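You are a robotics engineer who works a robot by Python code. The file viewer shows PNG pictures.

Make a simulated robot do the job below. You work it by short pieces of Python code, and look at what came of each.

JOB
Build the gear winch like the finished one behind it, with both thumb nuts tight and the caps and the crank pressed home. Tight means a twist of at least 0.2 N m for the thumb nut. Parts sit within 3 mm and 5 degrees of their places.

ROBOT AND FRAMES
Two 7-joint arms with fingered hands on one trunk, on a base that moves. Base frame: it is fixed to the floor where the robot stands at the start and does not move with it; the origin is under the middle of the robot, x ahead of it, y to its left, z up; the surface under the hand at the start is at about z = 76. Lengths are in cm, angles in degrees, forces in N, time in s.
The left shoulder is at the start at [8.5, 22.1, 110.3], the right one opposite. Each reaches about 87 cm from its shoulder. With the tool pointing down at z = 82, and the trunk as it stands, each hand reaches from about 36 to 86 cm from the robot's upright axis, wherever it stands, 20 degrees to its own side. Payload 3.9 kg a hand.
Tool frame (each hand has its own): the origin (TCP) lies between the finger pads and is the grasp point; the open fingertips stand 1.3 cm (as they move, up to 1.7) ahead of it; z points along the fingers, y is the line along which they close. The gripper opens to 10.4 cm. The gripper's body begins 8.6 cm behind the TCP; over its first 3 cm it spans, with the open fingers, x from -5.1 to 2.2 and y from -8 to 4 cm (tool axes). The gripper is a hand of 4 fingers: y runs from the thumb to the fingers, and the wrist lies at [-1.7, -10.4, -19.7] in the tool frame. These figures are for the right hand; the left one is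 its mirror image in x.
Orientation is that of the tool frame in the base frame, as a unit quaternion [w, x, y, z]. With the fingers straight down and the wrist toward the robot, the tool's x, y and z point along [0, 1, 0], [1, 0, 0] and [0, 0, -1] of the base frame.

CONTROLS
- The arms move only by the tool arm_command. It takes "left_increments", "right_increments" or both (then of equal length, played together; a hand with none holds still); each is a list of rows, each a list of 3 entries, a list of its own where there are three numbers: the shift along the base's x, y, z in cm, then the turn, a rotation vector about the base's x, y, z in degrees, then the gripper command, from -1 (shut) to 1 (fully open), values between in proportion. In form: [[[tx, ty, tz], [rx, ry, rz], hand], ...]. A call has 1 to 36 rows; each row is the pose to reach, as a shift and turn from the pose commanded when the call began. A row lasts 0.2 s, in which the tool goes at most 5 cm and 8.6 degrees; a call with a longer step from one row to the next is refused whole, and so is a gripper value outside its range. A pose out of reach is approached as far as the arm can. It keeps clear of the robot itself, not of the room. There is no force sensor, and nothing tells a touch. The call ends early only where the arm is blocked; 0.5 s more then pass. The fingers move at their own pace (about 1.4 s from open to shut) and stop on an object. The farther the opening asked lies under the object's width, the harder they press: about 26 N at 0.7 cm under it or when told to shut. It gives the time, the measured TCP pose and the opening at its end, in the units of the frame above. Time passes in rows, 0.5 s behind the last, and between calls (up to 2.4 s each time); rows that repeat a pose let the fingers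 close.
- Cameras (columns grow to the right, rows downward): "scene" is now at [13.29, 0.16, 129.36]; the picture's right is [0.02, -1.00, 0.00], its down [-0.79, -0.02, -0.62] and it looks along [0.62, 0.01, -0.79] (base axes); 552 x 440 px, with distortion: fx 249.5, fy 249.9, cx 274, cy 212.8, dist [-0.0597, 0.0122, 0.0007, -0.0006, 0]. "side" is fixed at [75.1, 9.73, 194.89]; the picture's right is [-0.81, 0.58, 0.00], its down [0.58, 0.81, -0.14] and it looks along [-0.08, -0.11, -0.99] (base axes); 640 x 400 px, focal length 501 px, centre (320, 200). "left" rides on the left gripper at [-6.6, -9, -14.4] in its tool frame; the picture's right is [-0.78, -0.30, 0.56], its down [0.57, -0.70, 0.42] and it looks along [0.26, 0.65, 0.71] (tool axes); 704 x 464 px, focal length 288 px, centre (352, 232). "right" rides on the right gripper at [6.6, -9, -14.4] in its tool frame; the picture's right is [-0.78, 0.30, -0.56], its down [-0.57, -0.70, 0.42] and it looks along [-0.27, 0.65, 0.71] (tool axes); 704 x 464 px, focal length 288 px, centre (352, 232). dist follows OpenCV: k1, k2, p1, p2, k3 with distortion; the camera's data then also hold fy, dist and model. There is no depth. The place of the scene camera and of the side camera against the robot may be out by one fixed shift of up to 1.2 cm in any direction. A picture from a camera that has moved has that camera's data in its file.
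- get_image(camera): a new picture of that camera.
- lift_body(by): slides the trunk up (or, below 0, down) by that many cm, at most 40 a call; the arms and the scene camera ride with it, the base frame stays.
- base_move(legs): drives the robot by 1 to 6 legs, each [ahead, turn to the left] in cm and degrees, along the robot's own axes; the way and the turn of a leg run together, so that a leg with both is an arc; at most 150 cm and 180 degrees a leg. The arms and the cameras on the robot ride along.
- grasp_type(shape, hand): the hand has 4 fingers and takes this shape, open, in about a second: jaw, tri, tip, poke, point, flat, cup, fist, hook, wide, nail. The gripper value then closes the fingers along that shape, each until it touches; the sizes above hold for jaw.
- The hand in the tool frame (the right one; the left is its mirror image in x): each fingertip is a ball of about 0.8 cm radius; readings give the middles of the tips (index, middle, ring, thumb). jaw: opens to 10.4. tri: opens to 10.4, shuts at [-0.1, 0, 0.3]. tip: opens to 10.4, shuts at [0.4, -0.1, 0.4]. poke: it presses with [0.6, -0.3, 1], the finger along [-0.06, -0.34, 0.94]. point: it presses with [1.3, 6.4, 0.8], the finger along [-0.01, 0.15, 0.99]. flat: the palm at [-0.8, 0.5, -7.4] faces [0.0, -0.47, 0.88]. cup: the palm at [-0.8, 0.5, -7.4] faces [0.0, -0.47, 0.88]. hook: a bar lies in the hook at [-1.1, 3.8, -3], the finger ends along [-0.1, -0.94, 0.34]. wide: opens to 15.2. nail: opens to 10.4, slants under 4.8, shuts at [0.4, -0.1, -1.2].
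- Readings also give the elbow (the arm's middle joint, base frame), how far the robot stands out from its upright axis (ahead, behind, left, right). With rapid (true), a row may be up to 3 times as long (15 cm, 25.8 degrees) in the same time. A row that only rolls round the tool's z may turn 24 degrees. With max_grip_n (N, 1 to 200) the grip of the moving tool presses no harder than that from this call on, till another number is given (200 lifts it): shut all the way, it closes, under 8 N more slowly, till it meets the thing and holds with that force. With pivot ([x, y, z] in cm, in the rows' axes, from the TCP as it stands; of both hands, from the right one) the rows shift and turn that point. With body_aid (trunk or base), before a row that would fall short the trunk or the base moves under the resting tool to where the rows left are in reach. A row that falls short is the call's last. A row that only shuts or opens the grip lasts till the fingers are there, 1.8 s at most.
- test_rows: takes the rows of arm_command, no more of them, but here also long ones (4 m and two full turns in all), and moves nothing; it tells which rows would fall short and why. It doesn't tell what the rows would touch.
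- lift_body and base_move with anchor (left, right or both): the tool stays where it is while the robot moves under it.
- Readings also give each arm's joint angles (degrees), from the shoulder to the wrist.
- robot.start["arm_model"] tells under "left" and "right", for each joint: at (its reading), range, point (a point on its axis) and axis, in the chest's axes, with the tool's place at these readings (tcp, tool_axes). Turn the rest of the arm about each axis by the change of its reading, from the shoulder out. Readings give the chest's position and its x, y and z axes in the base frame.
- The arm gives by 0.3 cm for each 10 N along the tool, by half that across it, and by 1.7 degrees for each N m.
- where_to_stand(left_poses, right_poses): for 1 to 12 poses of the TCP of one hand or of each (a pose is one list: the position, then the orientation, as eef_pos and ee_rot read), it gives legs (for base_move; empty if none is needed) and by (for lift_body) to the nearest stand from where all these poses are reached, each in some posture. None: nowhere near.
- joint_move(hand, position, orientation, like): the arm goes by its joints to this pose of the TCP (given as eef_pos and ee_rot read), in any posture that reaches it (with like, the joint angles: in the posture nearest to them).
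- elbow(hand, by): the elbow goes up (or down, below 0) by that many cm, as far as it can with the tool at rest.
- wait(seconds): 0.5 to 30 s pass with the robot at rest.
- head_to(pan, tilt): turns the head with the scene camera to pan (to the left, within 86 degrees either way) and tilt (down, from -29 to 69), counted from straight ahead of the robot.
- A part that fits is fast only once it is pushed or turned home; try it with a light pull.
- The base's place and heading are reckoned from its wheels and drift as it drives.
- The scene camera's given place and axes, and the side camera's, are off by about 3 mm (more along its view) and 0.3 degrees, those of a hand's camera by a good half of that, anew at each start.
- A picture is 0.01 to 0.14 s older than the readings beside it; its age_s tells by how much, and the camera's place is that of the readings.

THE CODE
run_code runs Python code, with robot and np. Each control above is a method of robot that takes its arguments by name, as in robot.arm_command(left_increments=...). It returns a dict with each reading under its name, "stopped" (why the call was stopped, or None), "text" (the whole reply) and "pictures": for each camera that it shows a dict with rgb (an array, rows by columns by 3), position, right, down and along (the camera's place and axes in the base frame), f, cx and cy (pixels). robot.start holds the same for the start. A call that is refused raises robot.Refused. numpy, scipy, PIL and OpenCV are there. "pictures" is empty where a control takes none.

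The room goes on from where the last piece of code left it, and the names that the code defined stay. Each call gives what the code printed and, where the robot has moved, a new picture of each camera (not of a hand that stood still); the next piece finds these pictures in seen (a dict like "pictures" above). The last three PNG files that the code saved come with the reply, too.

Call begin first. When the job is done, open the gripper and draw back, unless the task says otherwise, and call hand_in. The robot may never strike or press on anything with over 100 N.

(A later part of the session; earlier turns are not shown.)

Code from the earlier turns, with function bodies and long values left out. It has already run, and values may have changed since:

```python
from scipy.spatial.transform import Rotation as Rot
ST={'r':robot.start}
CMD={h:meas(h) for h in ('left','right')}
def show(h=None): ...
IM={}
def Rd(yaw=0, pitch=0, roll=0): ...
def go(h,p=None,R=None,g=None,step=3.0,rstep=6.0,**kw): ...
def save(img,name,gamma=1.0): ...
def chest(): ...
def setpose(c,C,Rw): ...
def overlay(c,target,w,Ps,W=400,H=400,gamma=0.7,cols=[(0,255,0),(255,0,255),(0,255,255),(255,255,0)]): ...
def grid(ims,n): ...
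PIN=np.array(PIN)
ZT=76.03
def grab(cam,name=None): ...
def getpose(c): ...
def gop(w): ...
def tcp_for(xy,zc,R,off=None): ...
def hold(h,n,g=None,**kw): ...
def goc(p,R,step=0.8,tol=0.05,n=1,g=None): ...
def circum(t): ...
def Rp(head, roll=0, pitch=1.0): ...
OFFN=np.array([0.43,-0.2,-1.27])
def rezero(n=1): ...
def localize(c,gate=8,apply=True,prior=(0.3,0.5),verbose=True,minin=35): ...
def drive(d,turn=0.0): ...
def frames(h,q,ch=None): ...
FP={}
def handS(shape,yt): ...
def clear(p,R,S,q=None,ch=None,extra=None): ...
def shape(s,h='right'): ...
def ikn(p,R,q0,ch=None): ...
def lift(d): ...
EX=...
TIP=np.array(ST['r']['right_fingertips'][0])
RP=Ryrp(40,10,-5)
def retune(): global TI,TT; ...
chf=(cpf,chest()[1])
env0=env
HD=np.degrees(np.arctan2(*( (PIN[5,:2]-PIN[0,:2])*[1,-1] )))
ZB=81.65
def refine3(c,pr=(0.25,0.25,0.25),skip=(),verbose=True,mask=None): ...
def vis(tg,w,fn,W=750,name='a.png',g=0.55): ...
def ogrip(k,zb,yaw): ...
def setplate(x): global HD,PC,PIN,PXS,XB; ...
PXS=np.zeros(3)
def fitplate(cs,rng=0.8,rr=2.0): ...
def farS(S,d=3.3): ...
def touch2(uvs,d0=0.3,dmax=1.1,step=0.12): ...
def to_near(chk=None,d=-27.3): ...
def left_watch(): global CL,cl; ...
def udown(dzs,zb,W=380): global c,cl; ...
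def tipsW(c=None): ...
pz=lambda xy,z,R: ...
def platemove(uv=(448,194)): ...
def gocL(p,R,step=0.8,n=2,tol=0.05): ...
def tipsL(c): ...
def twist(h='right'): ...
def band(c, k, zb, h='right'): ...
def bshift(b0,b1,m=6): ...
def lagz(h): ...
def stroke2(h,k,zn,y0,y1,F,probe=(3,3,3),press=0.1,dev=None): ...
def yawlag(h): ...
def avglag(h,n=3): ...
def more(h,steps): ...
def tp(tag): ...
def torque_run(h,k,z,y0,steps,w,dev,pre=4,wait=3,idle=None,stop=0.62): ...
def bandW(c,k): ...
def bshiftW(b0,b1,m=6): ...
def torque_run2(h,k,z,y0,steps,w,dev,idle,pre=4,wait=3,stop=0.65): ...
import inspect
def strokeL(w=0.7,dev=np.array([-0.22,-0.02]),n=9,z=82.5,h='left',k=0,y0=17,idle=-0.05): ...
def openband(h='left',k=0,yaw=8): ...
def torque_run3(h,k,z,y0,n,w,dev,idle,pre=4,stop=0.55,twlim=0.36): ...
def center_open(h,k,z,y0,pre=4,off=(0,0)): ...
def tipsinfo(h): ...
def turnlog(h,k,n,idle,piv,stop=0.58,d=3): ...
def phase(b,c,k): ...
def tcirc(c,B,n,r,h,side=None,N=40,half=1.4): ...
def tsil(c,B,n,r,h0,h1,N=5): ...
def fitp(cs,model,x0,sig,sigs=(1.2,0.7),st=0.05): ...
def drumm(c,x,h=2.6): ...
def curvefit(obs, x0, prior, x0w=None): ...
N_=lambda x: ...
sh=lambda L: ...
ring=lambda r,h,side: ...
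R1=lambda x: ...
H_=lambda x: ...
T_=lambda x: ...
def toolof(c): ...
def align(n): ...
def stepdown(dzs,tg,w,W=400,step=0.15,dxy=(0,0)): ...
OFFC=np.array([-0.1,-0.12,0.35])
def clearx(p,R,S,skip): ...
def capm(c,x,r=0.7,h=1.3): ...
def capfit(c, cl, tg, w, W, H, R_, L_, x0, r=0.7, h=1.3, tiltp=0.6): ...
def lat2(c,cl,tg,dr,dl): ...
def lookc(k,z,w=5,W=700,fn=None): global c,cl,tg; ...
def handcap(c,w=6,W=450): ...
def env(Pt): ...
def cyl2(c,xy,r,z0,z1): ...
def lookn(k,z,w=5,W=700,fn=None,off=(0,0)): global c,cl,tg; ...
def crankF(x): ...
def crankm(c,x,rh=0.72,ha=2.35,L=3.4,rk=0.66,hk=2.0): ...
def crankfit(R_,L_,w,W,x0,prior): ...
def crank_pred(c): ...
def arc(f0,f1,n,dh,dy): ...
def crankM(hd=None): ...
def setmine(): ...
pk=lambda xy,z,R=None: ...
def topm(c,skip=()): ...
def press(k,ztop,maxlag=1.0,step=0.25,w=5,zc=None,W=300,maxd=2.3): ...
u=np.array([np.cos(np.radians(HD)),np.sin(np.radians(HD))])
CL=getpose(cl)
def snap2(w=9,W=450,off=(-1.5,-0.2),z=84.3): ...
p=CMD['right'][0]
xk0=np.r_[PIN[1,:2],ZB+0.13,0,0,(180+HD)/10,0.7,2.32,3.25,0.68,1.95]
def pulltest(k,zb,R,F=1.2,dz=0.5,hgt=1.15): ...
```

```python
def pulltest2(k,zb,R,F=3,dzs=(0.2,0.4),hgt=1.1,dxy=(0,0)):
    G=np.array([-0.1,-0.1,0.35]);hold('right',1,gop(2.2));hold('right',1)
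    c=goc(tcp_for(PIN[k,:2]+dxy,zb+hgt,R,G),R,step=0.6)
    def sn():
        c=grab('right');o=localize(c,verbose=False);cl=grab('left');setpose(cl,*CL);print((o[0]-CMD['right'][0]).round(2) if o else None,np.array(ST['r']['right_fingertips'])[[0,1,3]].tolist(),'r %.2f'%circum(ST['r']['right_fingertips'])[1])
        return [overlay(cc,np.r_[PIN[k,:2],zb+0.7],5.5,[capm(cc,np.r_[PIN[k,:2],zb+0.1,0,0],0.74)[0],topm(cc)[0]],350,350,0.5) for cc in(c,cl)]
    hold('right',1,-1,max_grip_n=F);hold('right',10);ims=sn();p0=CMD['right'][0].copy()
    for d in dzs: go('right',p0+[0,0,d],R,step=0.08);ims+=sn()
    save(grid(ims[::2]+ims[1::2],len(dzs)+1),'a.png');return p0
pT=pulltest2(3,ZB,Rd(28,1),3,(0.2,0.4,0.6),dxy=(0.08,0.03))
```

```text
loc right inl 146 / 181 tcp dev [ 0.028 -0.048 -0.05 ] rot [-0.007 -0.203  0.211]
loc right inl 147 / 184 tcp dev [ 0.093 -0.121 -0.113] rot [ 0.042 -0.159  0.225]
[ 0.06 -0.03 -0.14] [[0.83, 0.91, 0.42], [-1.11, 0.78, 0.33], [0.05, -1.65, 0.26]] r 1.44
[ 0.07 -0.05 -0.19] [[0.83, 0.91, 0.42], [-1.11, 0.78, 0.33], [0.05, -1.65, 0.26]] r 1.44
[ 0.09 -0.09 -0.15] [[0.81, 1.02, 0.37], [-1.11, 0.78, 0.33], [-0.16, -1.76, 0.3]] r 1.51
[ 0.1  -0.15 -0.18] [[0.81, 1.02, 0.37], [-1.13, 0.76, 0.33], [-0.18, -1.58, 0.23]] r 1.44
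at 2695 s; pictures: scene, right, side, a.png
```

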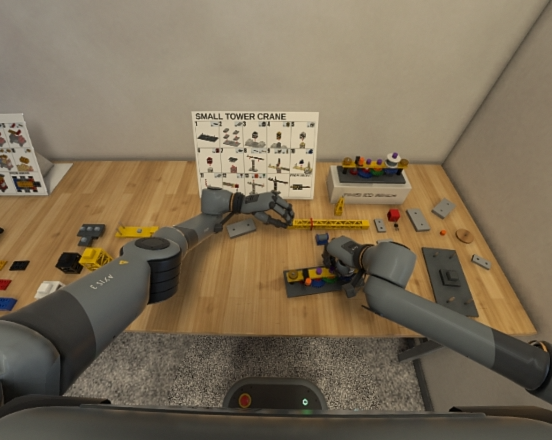

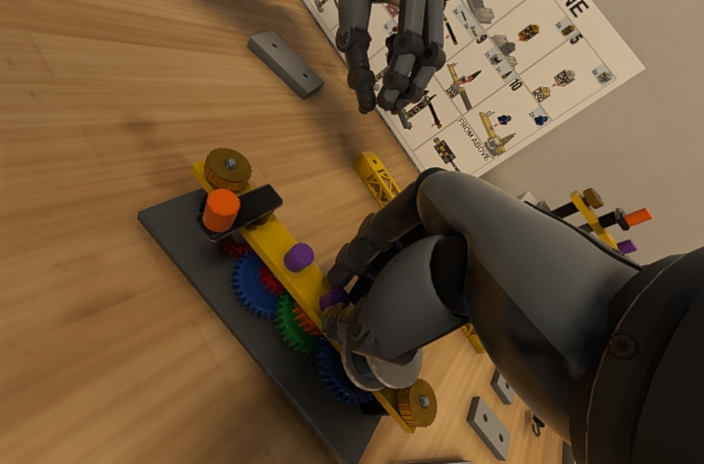

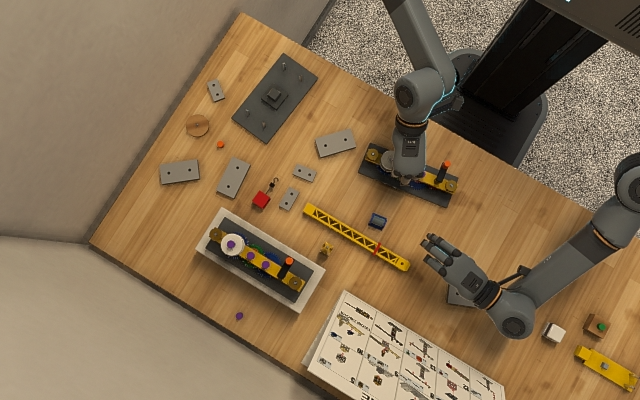

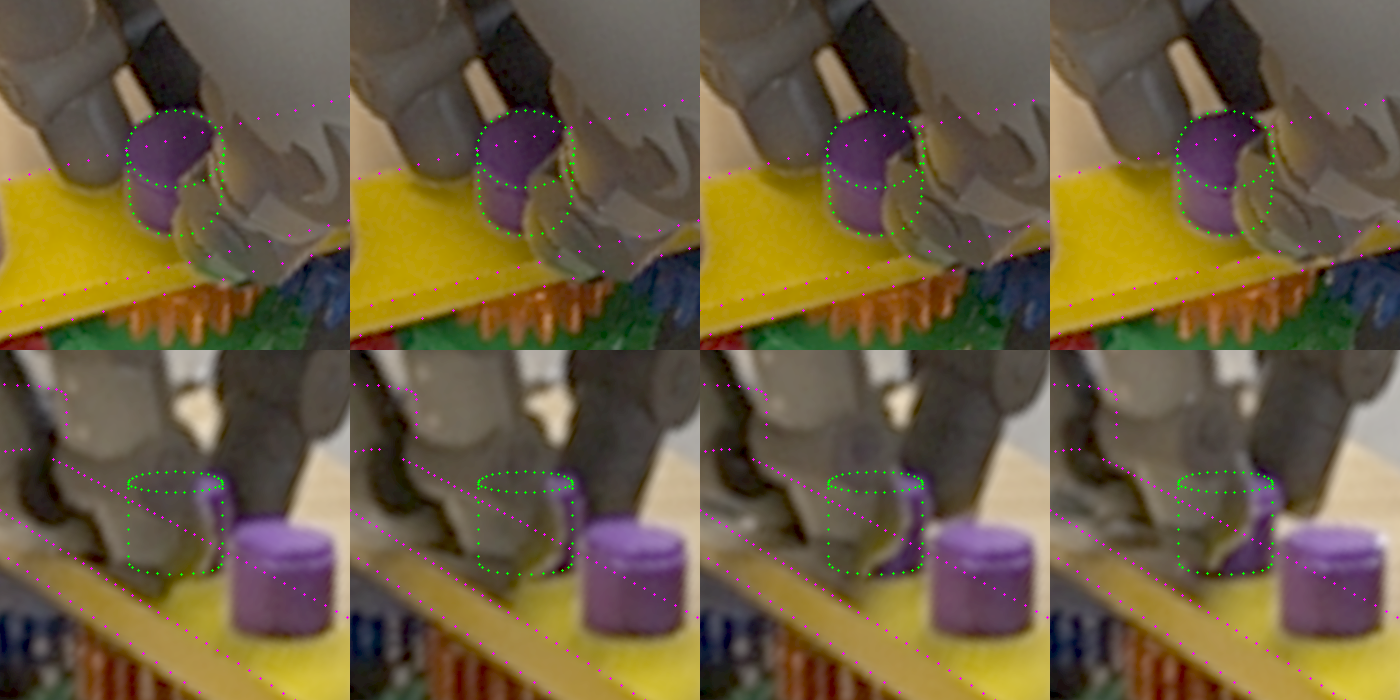

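```python
hold('right',1,gop(2.5));hold('right',2);go('right',np.r_[CMD['right'][0][:2],89.5],step=0.9);go('right',np.r_[45,-14.5,94.],Rd(25,1),step=1.5)
hold('right',1,1.0,max_grip_n=200);r=shape('poke');hold('right',6);print(ST['r']['right_fingertips'])
rezero();PK=np.array(ST['r']['right_fingertips'][0]);RPk=Rd(46,24)
go('right',pk(PIN[1],89),RPk,step=1.2,rstep=4);PK=np.array(ST['r']['right_fingertips'][0]);go('right',pk(PIN[1],85.9),RPk,step=0.6);show('right');print(ST['r']['right_fingertips'])
c=grab('right');cl=grab('left');setpose(cl,*CL);dx=refine3(c);tg=np.r_[PIN[1,:2]-1.0*u,85]
T=toolof(c)[0]+toolof(c)[1].apply(ST['r']['right_fingertips'][0]);print(T,PIN[1])
vis(tg,11,lambda cc:[[T],topm(cc)[0],crankm(cc,xk0)[0]],750)
```

```text
[[0.63, -1.19, -0.23], [-1.05, -0.32, -4.56], [-2.99, -0.7, -5.44], [1.72, -0.09, -3.43]]
loc right inl 135 / 157 tcp dev [-0.143  0.17  -0.12 ] rot [0.08  0.101 0.062]
right pos [43.797 -7.859 86.86 ] dev [ 0.262 -0.205 -0.114] drot [ 0.03   0.067 -0.284] open 0.0 elbow [26.22, -37.42, 107.09] j [-1.3, 54.9, -48.3, 124.6, 8.0, -20.3, 27.9]
[[0.61, -1.13, -0.13], [-1.05, -0.32, -4.56], [-2.99, -0.7, -5.44], [1.72, -0.09, -3.43]]
refine3 right [-0.097 -0.097  0.075] score 108 -> 115
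[42.245 -8.108 86.708] [42.261 -8.066 82.75 ]
at 2713 s; pictures: scene, right, side, a.png
```

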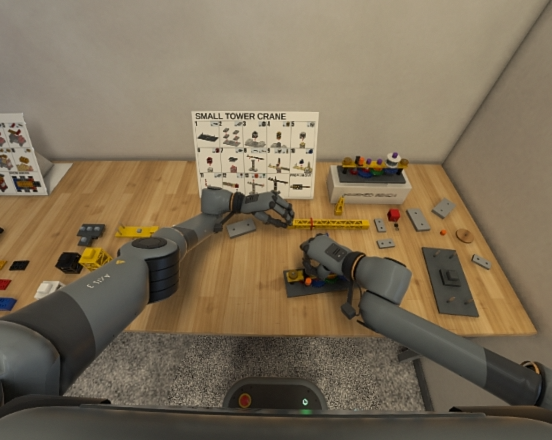

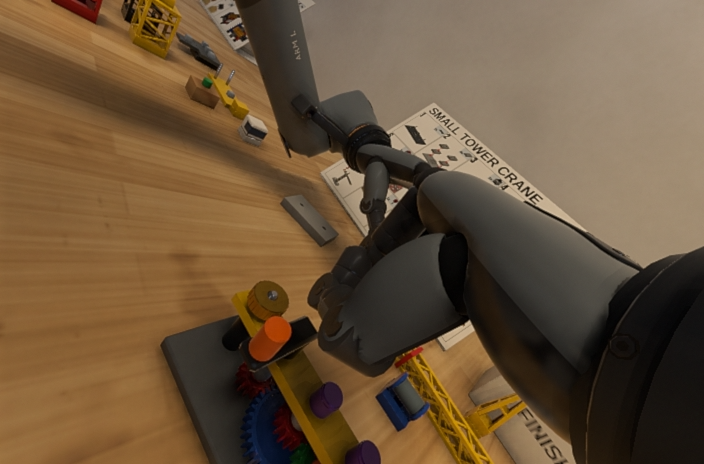

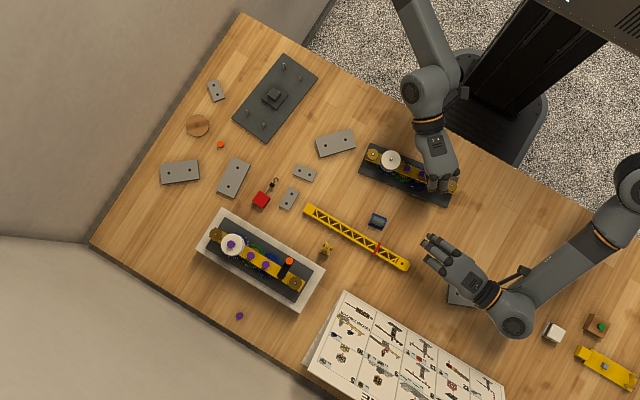

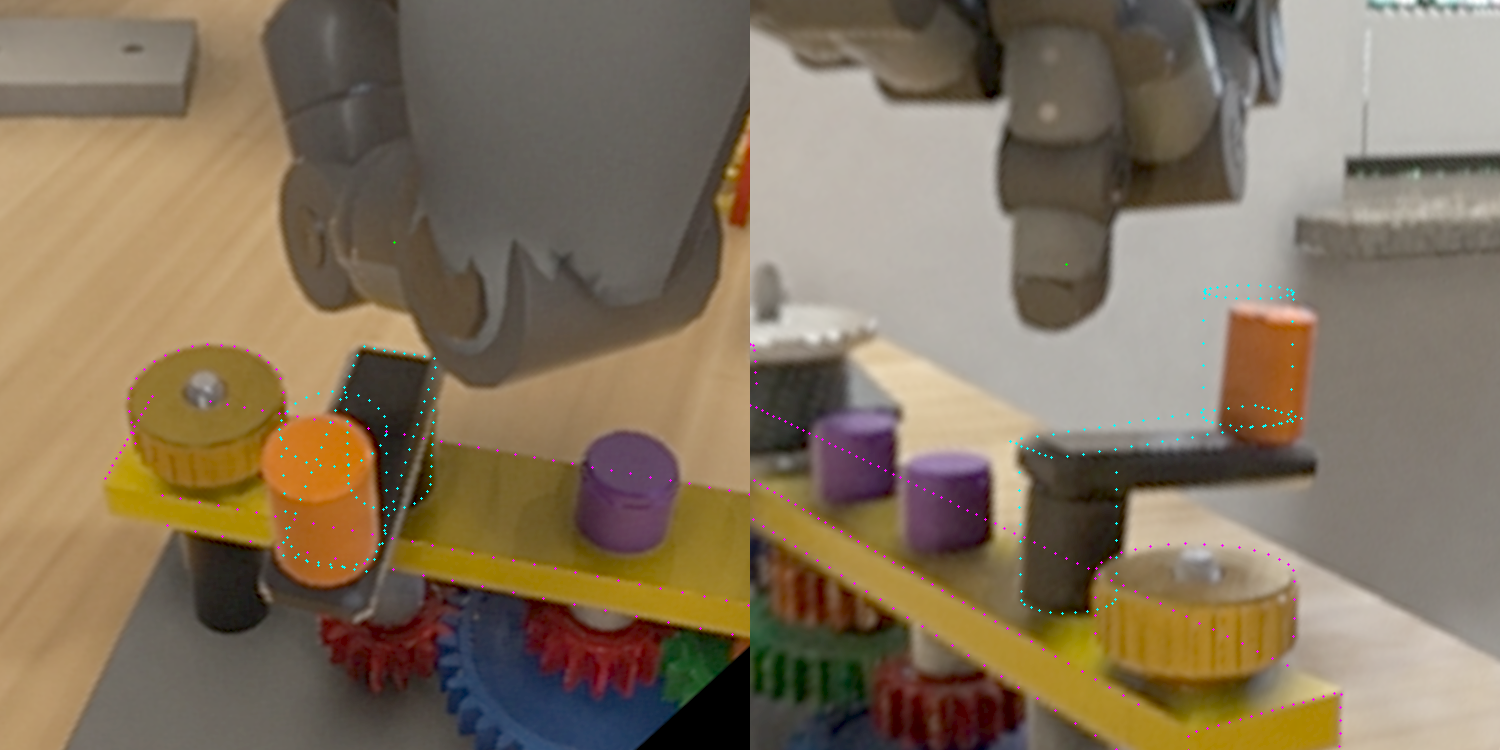

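```python
RPk=Rd(52,25);yv=np.array([np.cos(np.radians(46)),np.sin(np.radians(46))])
go('right',pk(PIN[1,:2]-0.25*yv,85.9),RPk,step=0.4,rstep=3);go('right',CMD['right'][0]-[0,0,1.05],step=0.4)
press(1,84.1,0.78,w=7.5,zc=84.4)
```

```text
d 0.25 lag [-0.02  0.01  0.17] F 6 N tip [ 0.61 -1.13 -0.13] tipz 84.70
d 0.50 lag [ 0.14 -0.02  0.19] F 6 N tip [ 0.61 -1.13 -0.13] tipz 84.47
d 0.75 lag [-0.05 -0.03  0.07] F 2 N tip [ 0.63 -0.97 -0.07] tipz 84.12
d 1.00 lag [ 0.09 -0.01  0.28] F 9 N tip [ 0.59 -0.84  0.01] tipz 84.06
d 1.25 lag [0.1  0.07 0.07] F 2 N tip [0.74 1.54 0.77] tipz 83.92
SLIP
at 2722 s; pictures: scene, right, side, a.png
```

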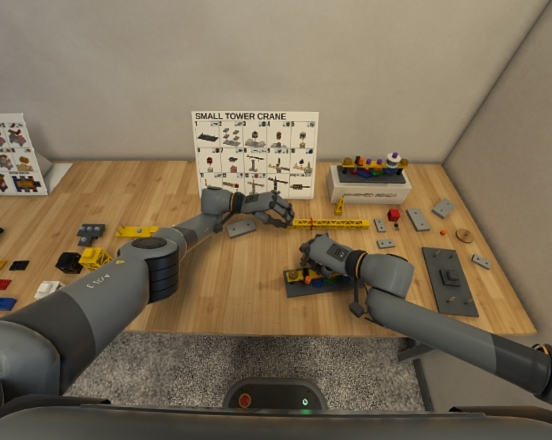

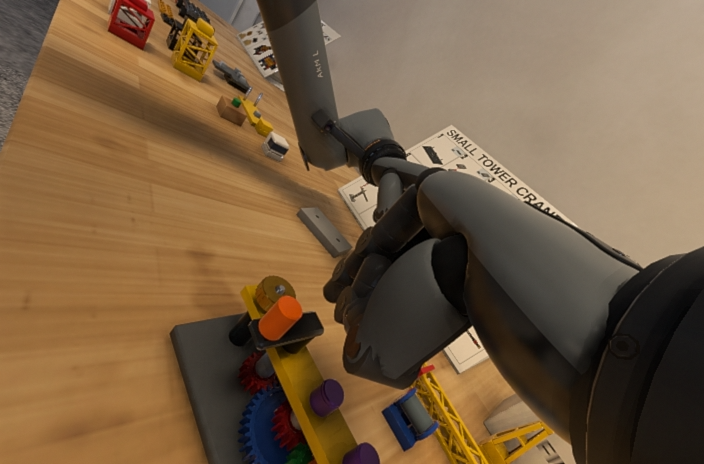

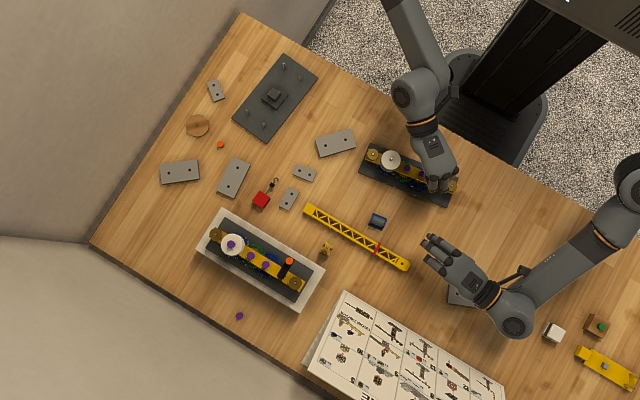

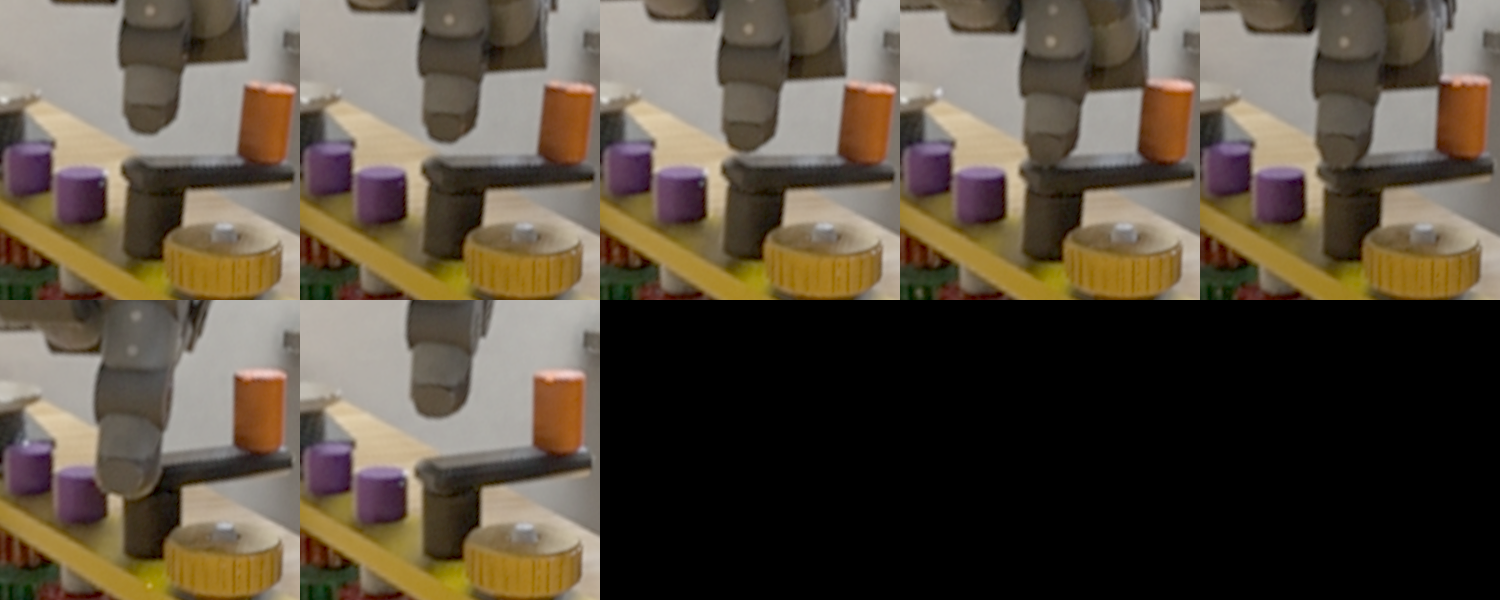

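```python
hold('right',6);PK=np.array(ST['r']['right_fingertips'][0]);print(ST['r']['right_fingertips'])
RPk=Rd(46,24);go('right',pk(PIN[1,:2]+[0.1,0.05],85.6),RPk,step=0.4,rstep=3);go('right',CMD['right'][0]-[0,0,0.9],step=0.4)
c=grab('right');cl=grab('left');setpose(cl,*CL);dx=refine3(c);tg=np.r_[PIN[1,:2]-1.0*u,84.5]
T=toolof(c)[0]+toolof(c)[1].apply(ST['r']['right_fingertips'][0]);print(T,PIN[1])
vis(tg,9,lambda cc:[[T],topm(cc)[0],crankm(cc,xk0)[0]],750)
```

```text
[[0.79, 0.02, 0.28], [-1.05, -0.32, -4.56], [-2.99, -0.7, -5.44], [0.69, -0.25, -3.87]]
refine3 right [-0.072 -0.044  0.099] score 119 -> 121
[42.289 -8.06  85.599] [42.261 -8.066 82.75 ]
at 2725 s; pictures: scene, right, side, a.png
```

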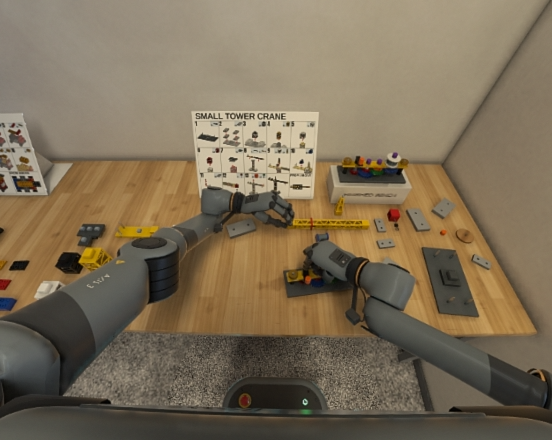

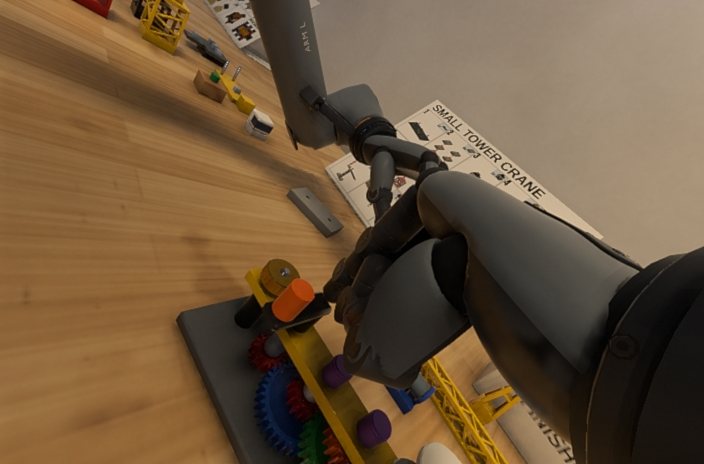

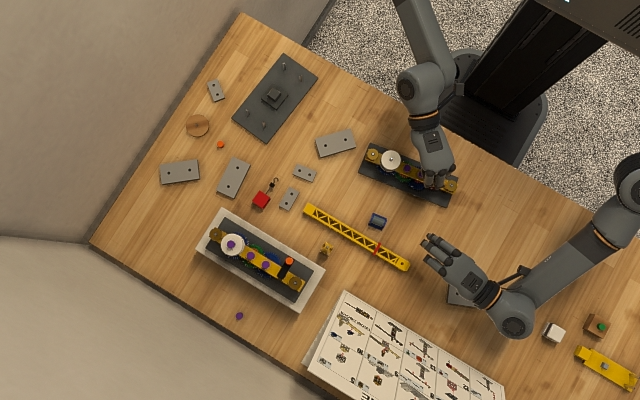

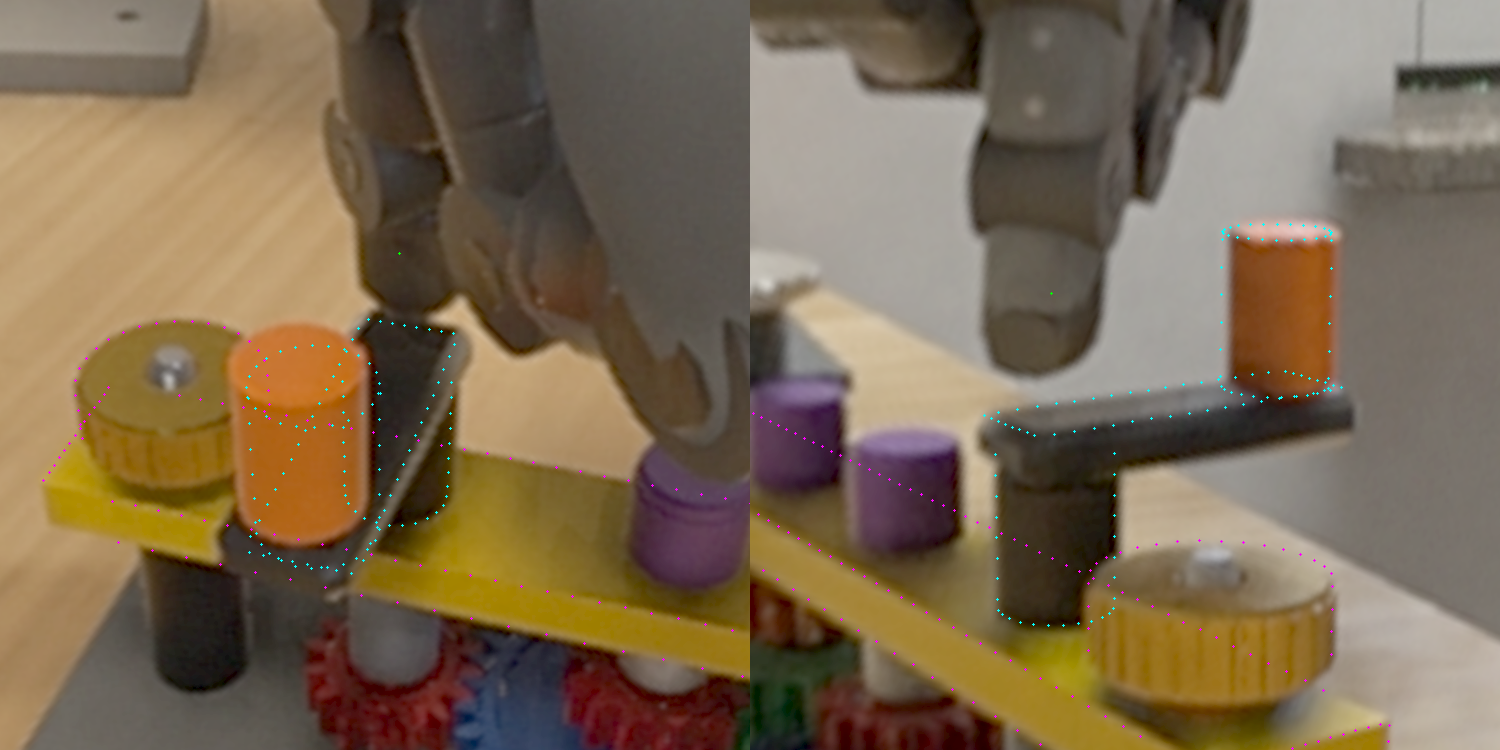

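```python
go('right',CMD['right'][0]+[-0.13,0.0,0],step=0.4)
press(1,84.1,0.9,w=7.5,zc=84.4)
```

```text
d 0.25 lag [ 0.05  0.18 -0.15] F -5 N tip [0.79 0.02 0.28] tipz 84.30
d 0.50 lag [-0.05  0.13 -0.21] F -7 N tip [0.79 0.02 0.28] tipz 83.99
d 0.75 lag [-0.13 -0.02 -0.01] F -0 N tip [0.7  0.11 0.34] tipz 83.92
d 1.00 lag [0.01 0.23 0.41] F 14 N tip [0.72 0.   0.29] tipz 84.09
d 1.25 lag [-0.04  0.17  0.7 ] F 23 N tip [ 0.63 -0.08  0.24] tipz 84.15
d 1.50 lag [-0.05  0.17  0.94] F 31 N tip [0.71 0.01 0.26] tipz 84.15
at 2732 s; pictures: scene, right, side, a.png
```

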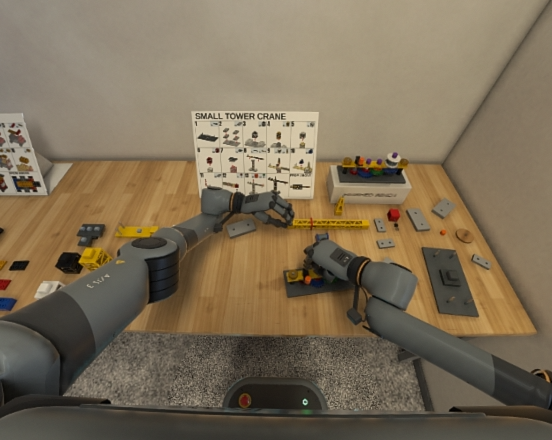

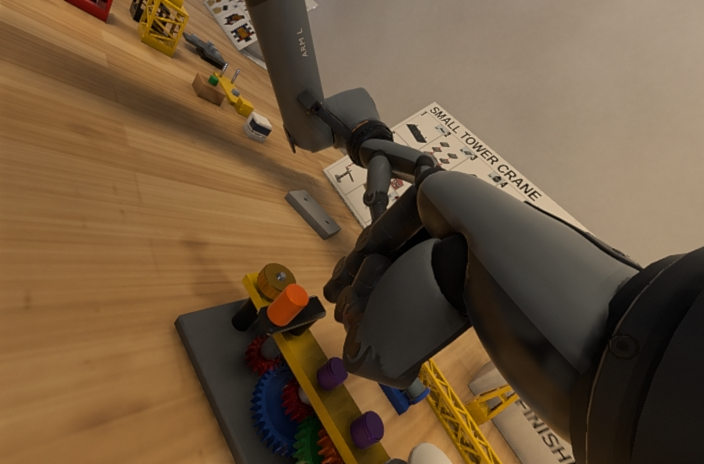

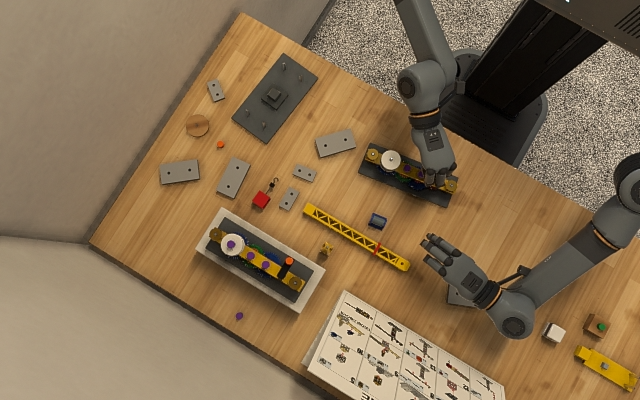

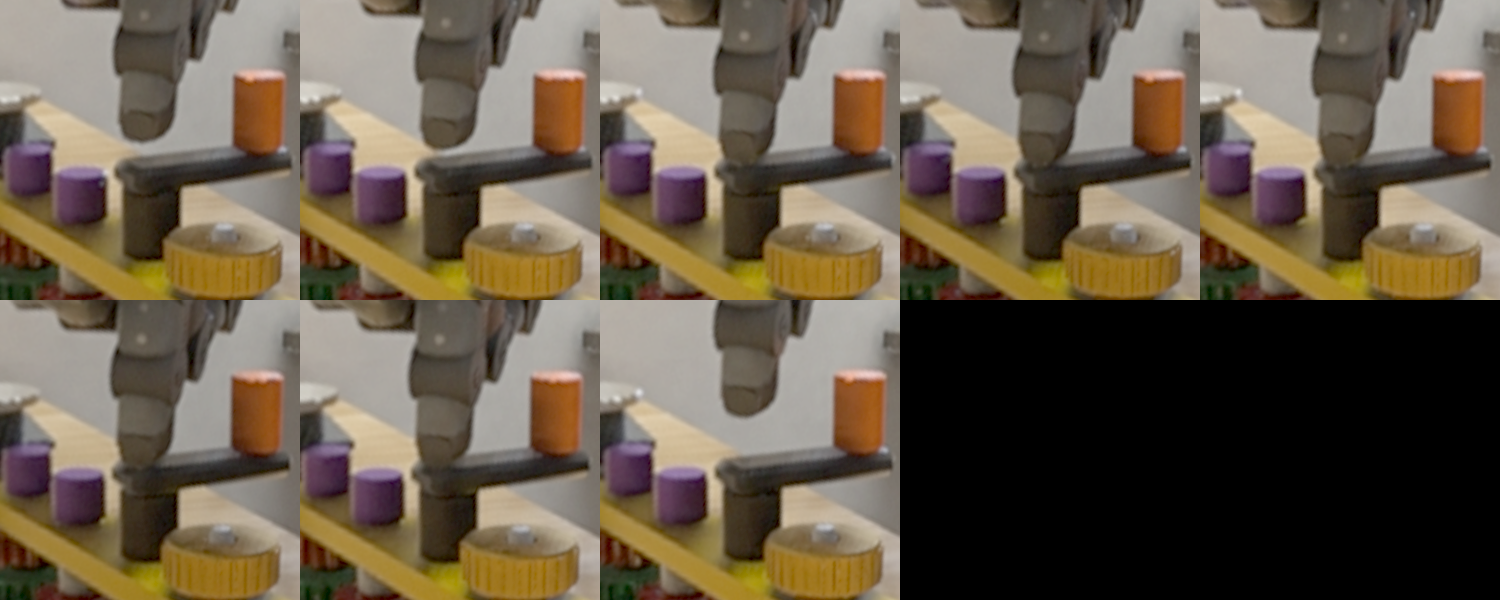

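```python
p=CMD['right'][0];go('right',np.r_[p[:2],90],step=1.0);go('right',np.r_[43,-14.5,91.],Rd(15,1),step=1.5,rstep=5)
retune();rezero();c=grab('right');localize(c);cl=grab('left');setpose(cl,*CL)
x_old=PXS.copy();setplate(fitplate([c],0.2,1.0));print(PXS-x_old);refine3(cl);CL=getpose(cl);setmine()
xk0=np.r_[PIN[1,:2],ZB+0.13,0,0,(180+HD)/10,0.7,2.32,3.25,0.68,1.95]
lookn(1,84.0,8,750,off=np.array([-1.5,-0.2]),fn=lambda cc:[crankm(cc,xk0)[0],topm(cc)[0]])
```

```text
loc right inl 174 / 201 tcp dev [ 0.143 -0.013 -0.016] rot [ 0.074 -0.072 -0.007]
heading 25.057368507141994
loc right inl 177 / 199 tcp dev [-0.364  0.168 -0.073] rot [-0.054  0.132  0.008]
loc right inl 181 / 205 tcp dev [-0.012  0.005 -0.011] rot [-0.008 -0.025 -0.009]
plate [-1.542 -0.872 -2.744] score 188
[-0.007  0.013 -0.09 ]
refine3 left [0.016 0.037 0.015] score 193 -> 193
dev [-0.    0.01 -0.01] tcp [ 43.15 -14.5   90.97] 0.0 [[0.7, 0.01, 0.28], [-1.05, -0.32, -4.56], [0.69, -0.25, -3.87]]
at 2735 s; pictures: scene, right, side, a.png
```

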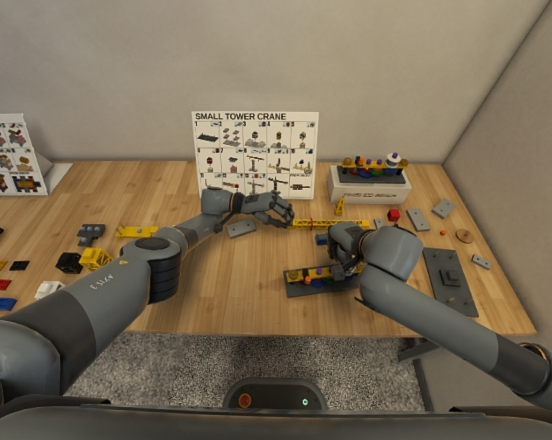

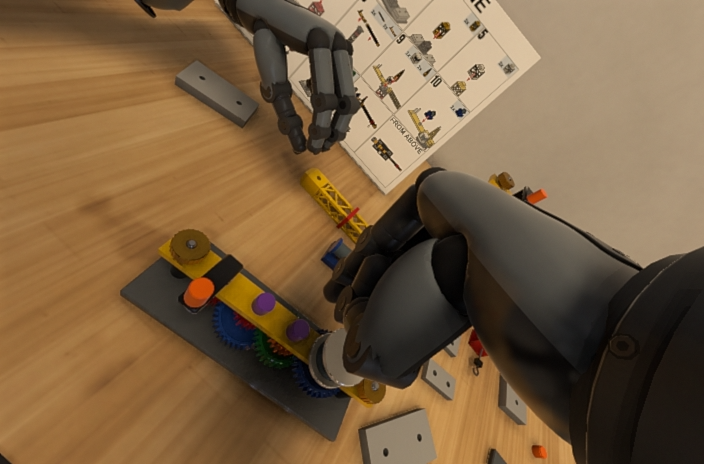

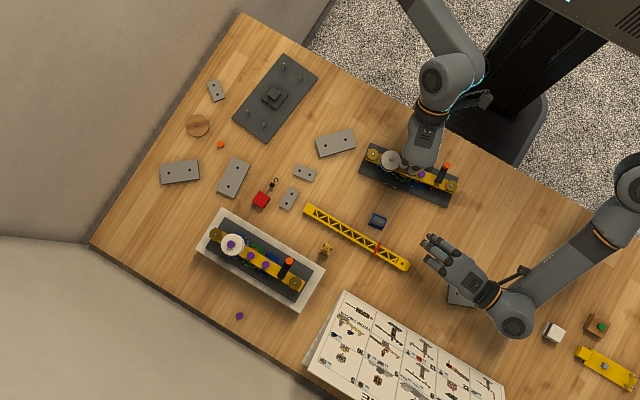

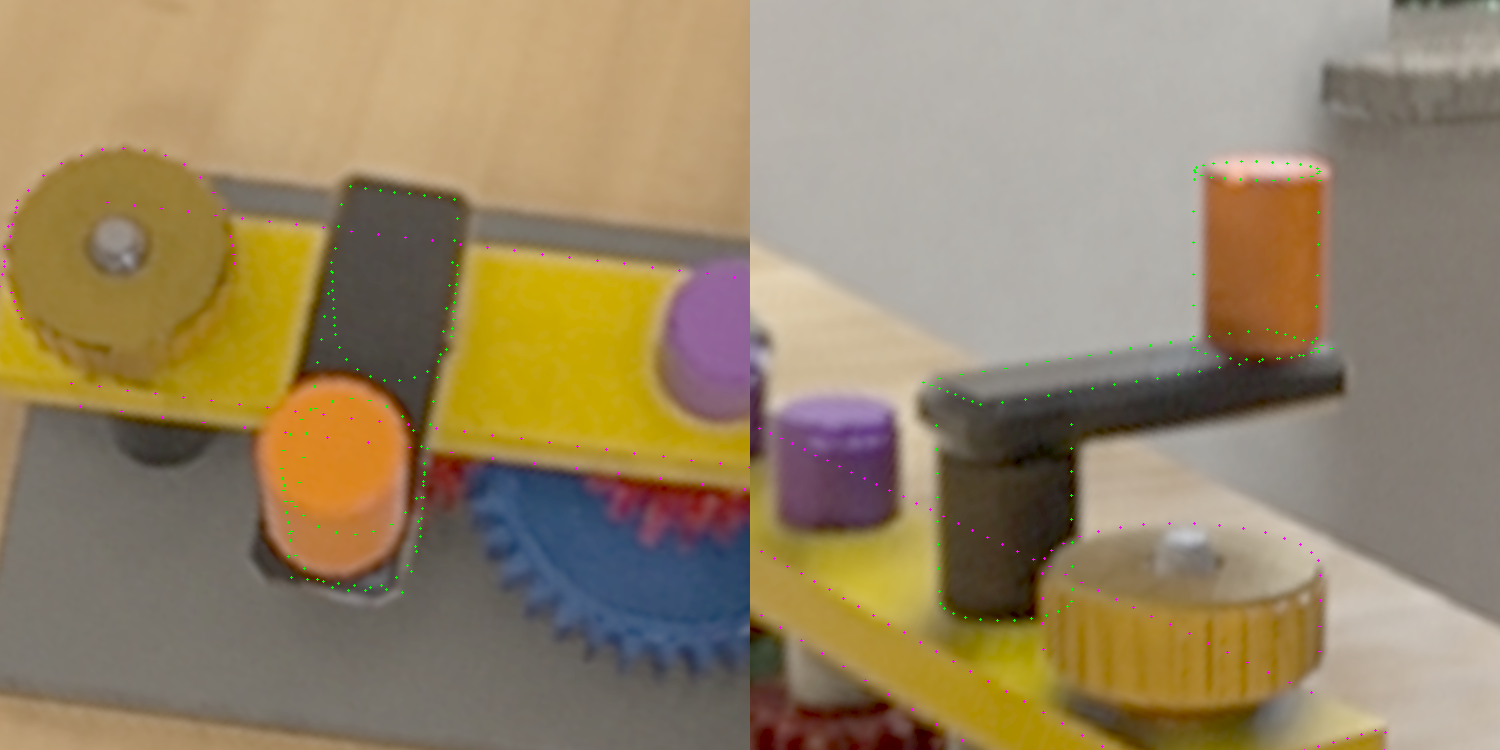

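```python
xk3=crankfit({'c+':[(468,197)],'c-':[(347,175)],'e+':[(455,300),(437,400)],'e-':[(323,280),(305,355)],'ktf':[(335,375),(280,400),(390,400)],'ktn':[(335,513)],'kbn':[(333,578)],'kl':[(259,480)],'kr':[(408,480)]},
  {'sl':[(938,470),(941,590)],'sr':[(1079,470)],'bn':[(960,615),(1000,620)],'kl':[(1204,200),(1205,320)],'kr':[(1329,200),(1325,320)],'ktn':[(1265,182)],'kbn':[(1265,361)]},8,750,xk0,np.array([.05,.05,.1,1,1,3,.05,.1,.1,.05,.1]));print(180+HD)
ims=[]
for n in ('f0','f4','f5','f6','fw1','fw2'):
    ims.append(overlay(IM[n],[76.5,-27.2,92.5],12,[],500,400,0.6))
save(grid(ims,3),'b.png')
```

```text
res [-0.12  0.01  0.04  0.03 -0.16 -0.19  0.02  0.02  0.03 -0.03  0.03 -0.05 -0.   -0.01  0.04  0.04  0.01  0.12 -0.    0.    0.11  0.1   0.04 -0.    0.04  0.08]
[42.262 -8.034 81.798  0.281  0.004 18.429  0.691  2.343  3.237  0.709  1.891] tilt [1.61  0.021] dir 184.28887609259974
188.19764847429136
at 2735 s; pictures: a.png, b.png
```

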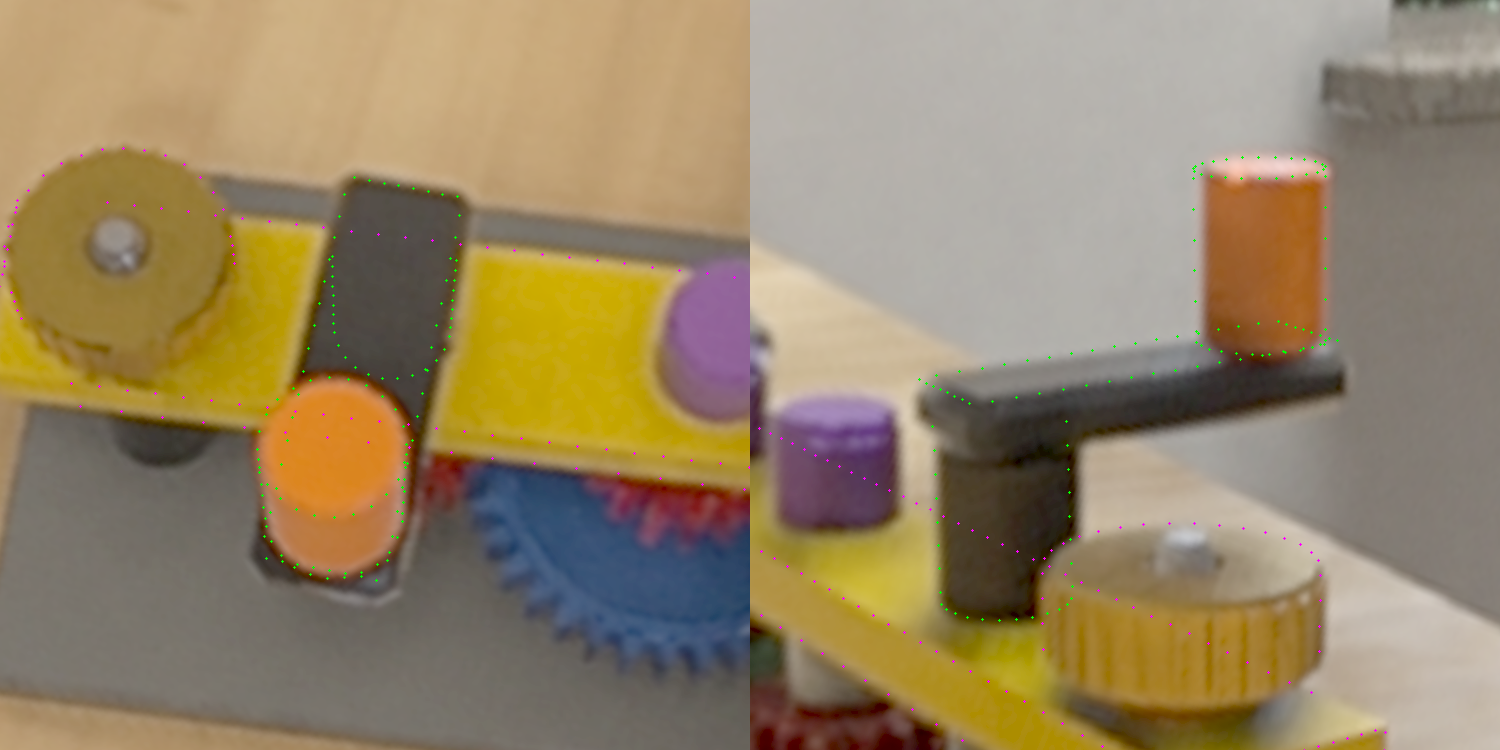

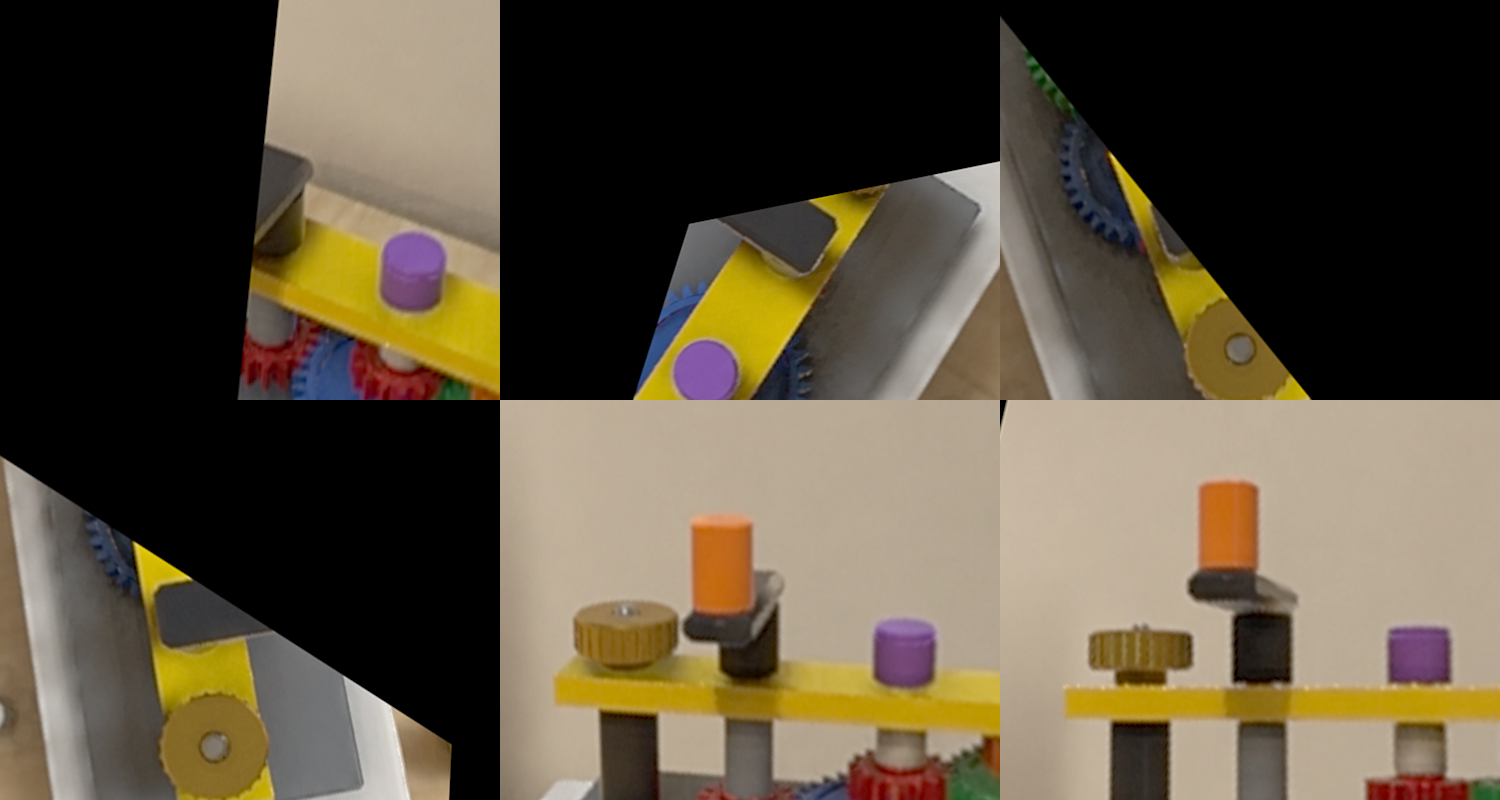

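```python
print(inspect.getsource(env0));print(chf,EX.keys(),RP.as_euler('zyx',degrees=True),TIP);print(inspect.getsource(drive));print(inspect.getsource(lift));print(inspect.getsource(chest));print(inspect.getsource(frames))
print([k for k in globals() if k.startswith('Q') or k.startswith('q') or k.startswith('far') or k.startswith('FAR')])
```

```text
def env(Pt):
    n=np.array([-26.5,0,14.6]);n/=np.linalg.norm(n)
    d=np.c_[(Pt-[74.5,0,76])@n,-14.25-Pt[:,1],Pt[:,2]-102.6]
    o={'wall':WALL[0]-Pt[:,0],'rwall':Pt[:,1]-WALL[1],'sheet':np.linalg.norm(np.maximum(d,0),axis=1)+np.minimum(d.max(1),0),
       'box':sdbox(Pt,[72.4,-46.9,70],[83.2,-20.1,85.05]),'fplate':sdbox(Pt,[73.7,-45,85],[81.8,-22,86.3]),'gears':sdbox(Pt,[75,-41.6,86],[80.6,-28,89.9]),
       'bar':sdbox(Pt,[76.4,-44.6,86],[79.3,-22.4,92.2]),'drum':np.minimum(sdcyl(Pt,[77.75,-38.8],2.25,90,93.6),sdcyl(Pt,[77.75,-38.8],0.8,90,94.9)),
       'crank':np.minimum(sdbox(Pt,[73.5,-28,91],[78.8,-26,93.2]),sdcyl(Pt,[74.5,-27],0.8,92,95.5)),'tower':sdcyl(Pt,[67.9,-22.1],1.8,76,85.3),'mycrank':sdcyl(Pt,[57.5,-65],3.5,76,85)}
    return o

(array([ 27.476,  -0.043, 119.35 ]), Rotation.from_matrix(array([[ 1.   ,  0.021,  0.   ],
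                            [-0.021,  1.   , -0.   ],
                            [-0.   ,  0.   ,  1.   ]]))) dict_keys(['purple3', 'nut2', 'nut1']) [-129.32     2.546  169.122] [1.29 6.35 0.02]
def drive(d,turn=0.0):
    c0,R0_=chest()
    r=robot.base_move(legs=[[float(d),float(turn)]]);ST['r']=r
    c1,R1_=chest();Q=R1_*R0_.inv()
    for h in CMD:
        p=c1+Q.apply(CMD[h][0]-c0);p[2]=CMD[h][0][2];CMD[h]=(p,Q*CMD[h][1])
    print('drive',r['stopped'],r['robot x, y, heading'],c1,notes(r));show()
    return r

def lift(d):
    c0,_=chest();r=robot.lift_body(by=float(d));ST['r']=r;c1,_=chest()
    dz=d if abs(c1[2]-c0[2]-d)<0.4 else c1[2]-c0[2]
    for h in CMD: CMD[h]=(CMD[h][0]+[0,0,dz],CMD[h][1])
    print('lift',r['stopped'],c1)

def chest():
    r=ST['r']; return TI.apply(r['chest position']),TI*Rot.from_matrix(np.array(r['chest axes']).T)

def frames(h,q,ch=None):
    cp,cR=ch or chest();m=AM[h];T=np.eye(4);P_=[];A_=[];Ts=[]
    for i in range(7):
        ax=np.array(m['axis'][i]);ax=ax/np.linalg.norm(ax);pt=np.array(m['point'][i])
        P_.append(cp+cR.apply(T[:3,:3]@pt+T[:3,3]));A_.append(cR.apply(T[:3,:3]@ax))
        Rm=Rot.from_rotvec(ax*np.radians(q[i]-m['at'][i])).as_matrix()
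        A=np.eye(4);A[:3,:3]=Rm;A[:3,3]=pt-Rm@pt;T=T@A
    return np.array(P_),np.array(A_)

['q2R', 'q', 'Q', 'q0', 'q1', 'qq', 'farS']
at 2735 s; pictures: none, as the robot has not moved
```

```python
x3=FP['purple3'][:2]
def scan(x3,shapes=('tri','nail'),top=7):
    for shp in shapes:
        S=handS(shp,1.9);off=OFFC if shp=='tri' else OFFN;res=[]
        for hd in list(range(-120,135,5)):
            for ro in (range(-8,9,2) if shp=='tri' else range(-24,25,3)):
                for pi in (-3,1,5):
                    if shp=='tri':
                        u=np.array([np.cos(np.radians(hd)),np.sin(np.radians(hd)),0]);R=Rot.from_rotvec(-u*np.radians(ro))*Rd(hd,pi)
                    else: R=Rp(hd,ro,pi)
                    p=tcp_for(x3,ZT+1.0,R,off);cc,k,i=clear(p,R,S);res.append((cc-0.01*abs(ro)-0.03*abs(pi-1),cc,hd,ro,pi,k,int(i),R,p))
        res.sort(key=lambda o:-o[0]);print(shp);seen_=set();n=0
        for o in res:
            if o[2] in seen_: continue
            seen_.add(o[2]);best=None
            for q0 in ([47,40,-42,49,97,-74,30-o[2]],[60,60,-60,60,60,-60,30-o[2]],[40,20,-20,40,110,-80,20-o[2]],[55,80,-80,60,90,-30,-o[2]]):
                q,e1=ikn(o[8],o[7],np.clip(q0,-160,160),chf);cc=clear(o[8],o[7],S,q,chf)
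                sc=cc[0]-20*e1
                if best is None or sc>best[0]: best=(sc,e1,q.round(),round(cc[0],2),cc[1],int(cc[2]),len(S))
            print('  cl %.2f head %d roll %d pitch %d %s %d'%o[1:7],'e%.2f'%best[1],best[2:]);n+=1
            if n>=top: break
scan(x3)
```

```text
tri
  cl 2.25 head -65 roll -4 pitch 1 wall 15 e0.00 (array([ 60.,  52., -90.,  83.,  41., -73., 129.]), np.float64(-1.96), 'bar', 82, 71)
  cl 2.41 head -70 roll -8 pitch -3 wall 69 e0.00 (array([ 59.,  54., -89.,  84.,  43., -71., 133.]), np.float64(-1.65), 'bar', 82, 71)
  cl 2.04 head -60 roll -4 pitch 1 wall 15 e0.00 (array([ 58.,  53., -88.,  85.,  37., -71., 125.]), np.float64(-2.36), 'bar', 82, 71)
  cl 1.74 head -55 roll -2 pitch 1 wall 15 e0.00 (array([ 57.,  54., -87.,  85.,  36., -70., 119.]), np.float64(-2.34), 'bar', 82, 71)
  cl 1.77 head -75 roll -8 pitch 1 wall 69 e0.00 (array([ 61.,  51., -92.,  82.,  43., -76., 140.]), np.float64(-1.46), 'bar', 82, 71)
  cl 1.84 head 95 roll 6 pitch -3 wall 60 e0.00 (array([  50.,   36.,  -33.,   42.,   89.,  -80., -100.]), np.float64(1.79), 'wall', 82, 71)
  cl 1.57 head -50 roll -2 pitch 1 wall 15 e0.00 (array([ 33.,  43., -50.,  82.,  15., -76.,  96.]), np.float64(-2.56), 'crank', 79, 71)
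nail
  cl 1.96 head -45 roll 0 pitch 1 wall 15 e0.00 (array([ 58.,  50., -88.,  80.,  40., -74., 123.]), np.float64(-2.52), 'bar', 77, 67)
  cl 1.95 head -50 roll -3 pitch 1 box 41 e0.00 (array([ 58.,  50., -89.,  80.,  41., -74., 128.]), np.float64(-2.41), 'bar', 78, 67)
  cl 1.67 head -40 roll 0 pitch 1 wall 15 e0.00 (array([ 35.,  39., -52.,  76.,  15., -80., 101.]), np.float64(-3.12), 'bar', 76, 67)
  cl 1.70 head -55 roll -6 pitch 1 box 40 e0.00 (array([ 58.,  50., -89.,  80.,  42., -74., 134.]), np.float64(-2.37), 'bar', 78, 67)
  cl 1.33 head -35 roll 0 pitch 1 bar 57 e0.00 (array([ 44.,  49., -70.,  81.,  26., -73., 107.]), np.float64(-3.39), 'bar', 78, 67)
  cl 1.53 head -60 roll -9 pitch -3 box 40 e0.00 (array([ 58.,  51., -88.,  81.,  46., -72., 137.]), np.float64(-2.53), 'bar', 78, 67)
  cl 1.31 head 115 roll 12 pitch 1 fplate 65 e0.38 (array([  56.,   31.,  -28.,   21.,   92.,  -82., -119.]), np.float64(1.08), 'wall', 78, 67)
at 2735 s; pictures: none, as the robot has not moved
```

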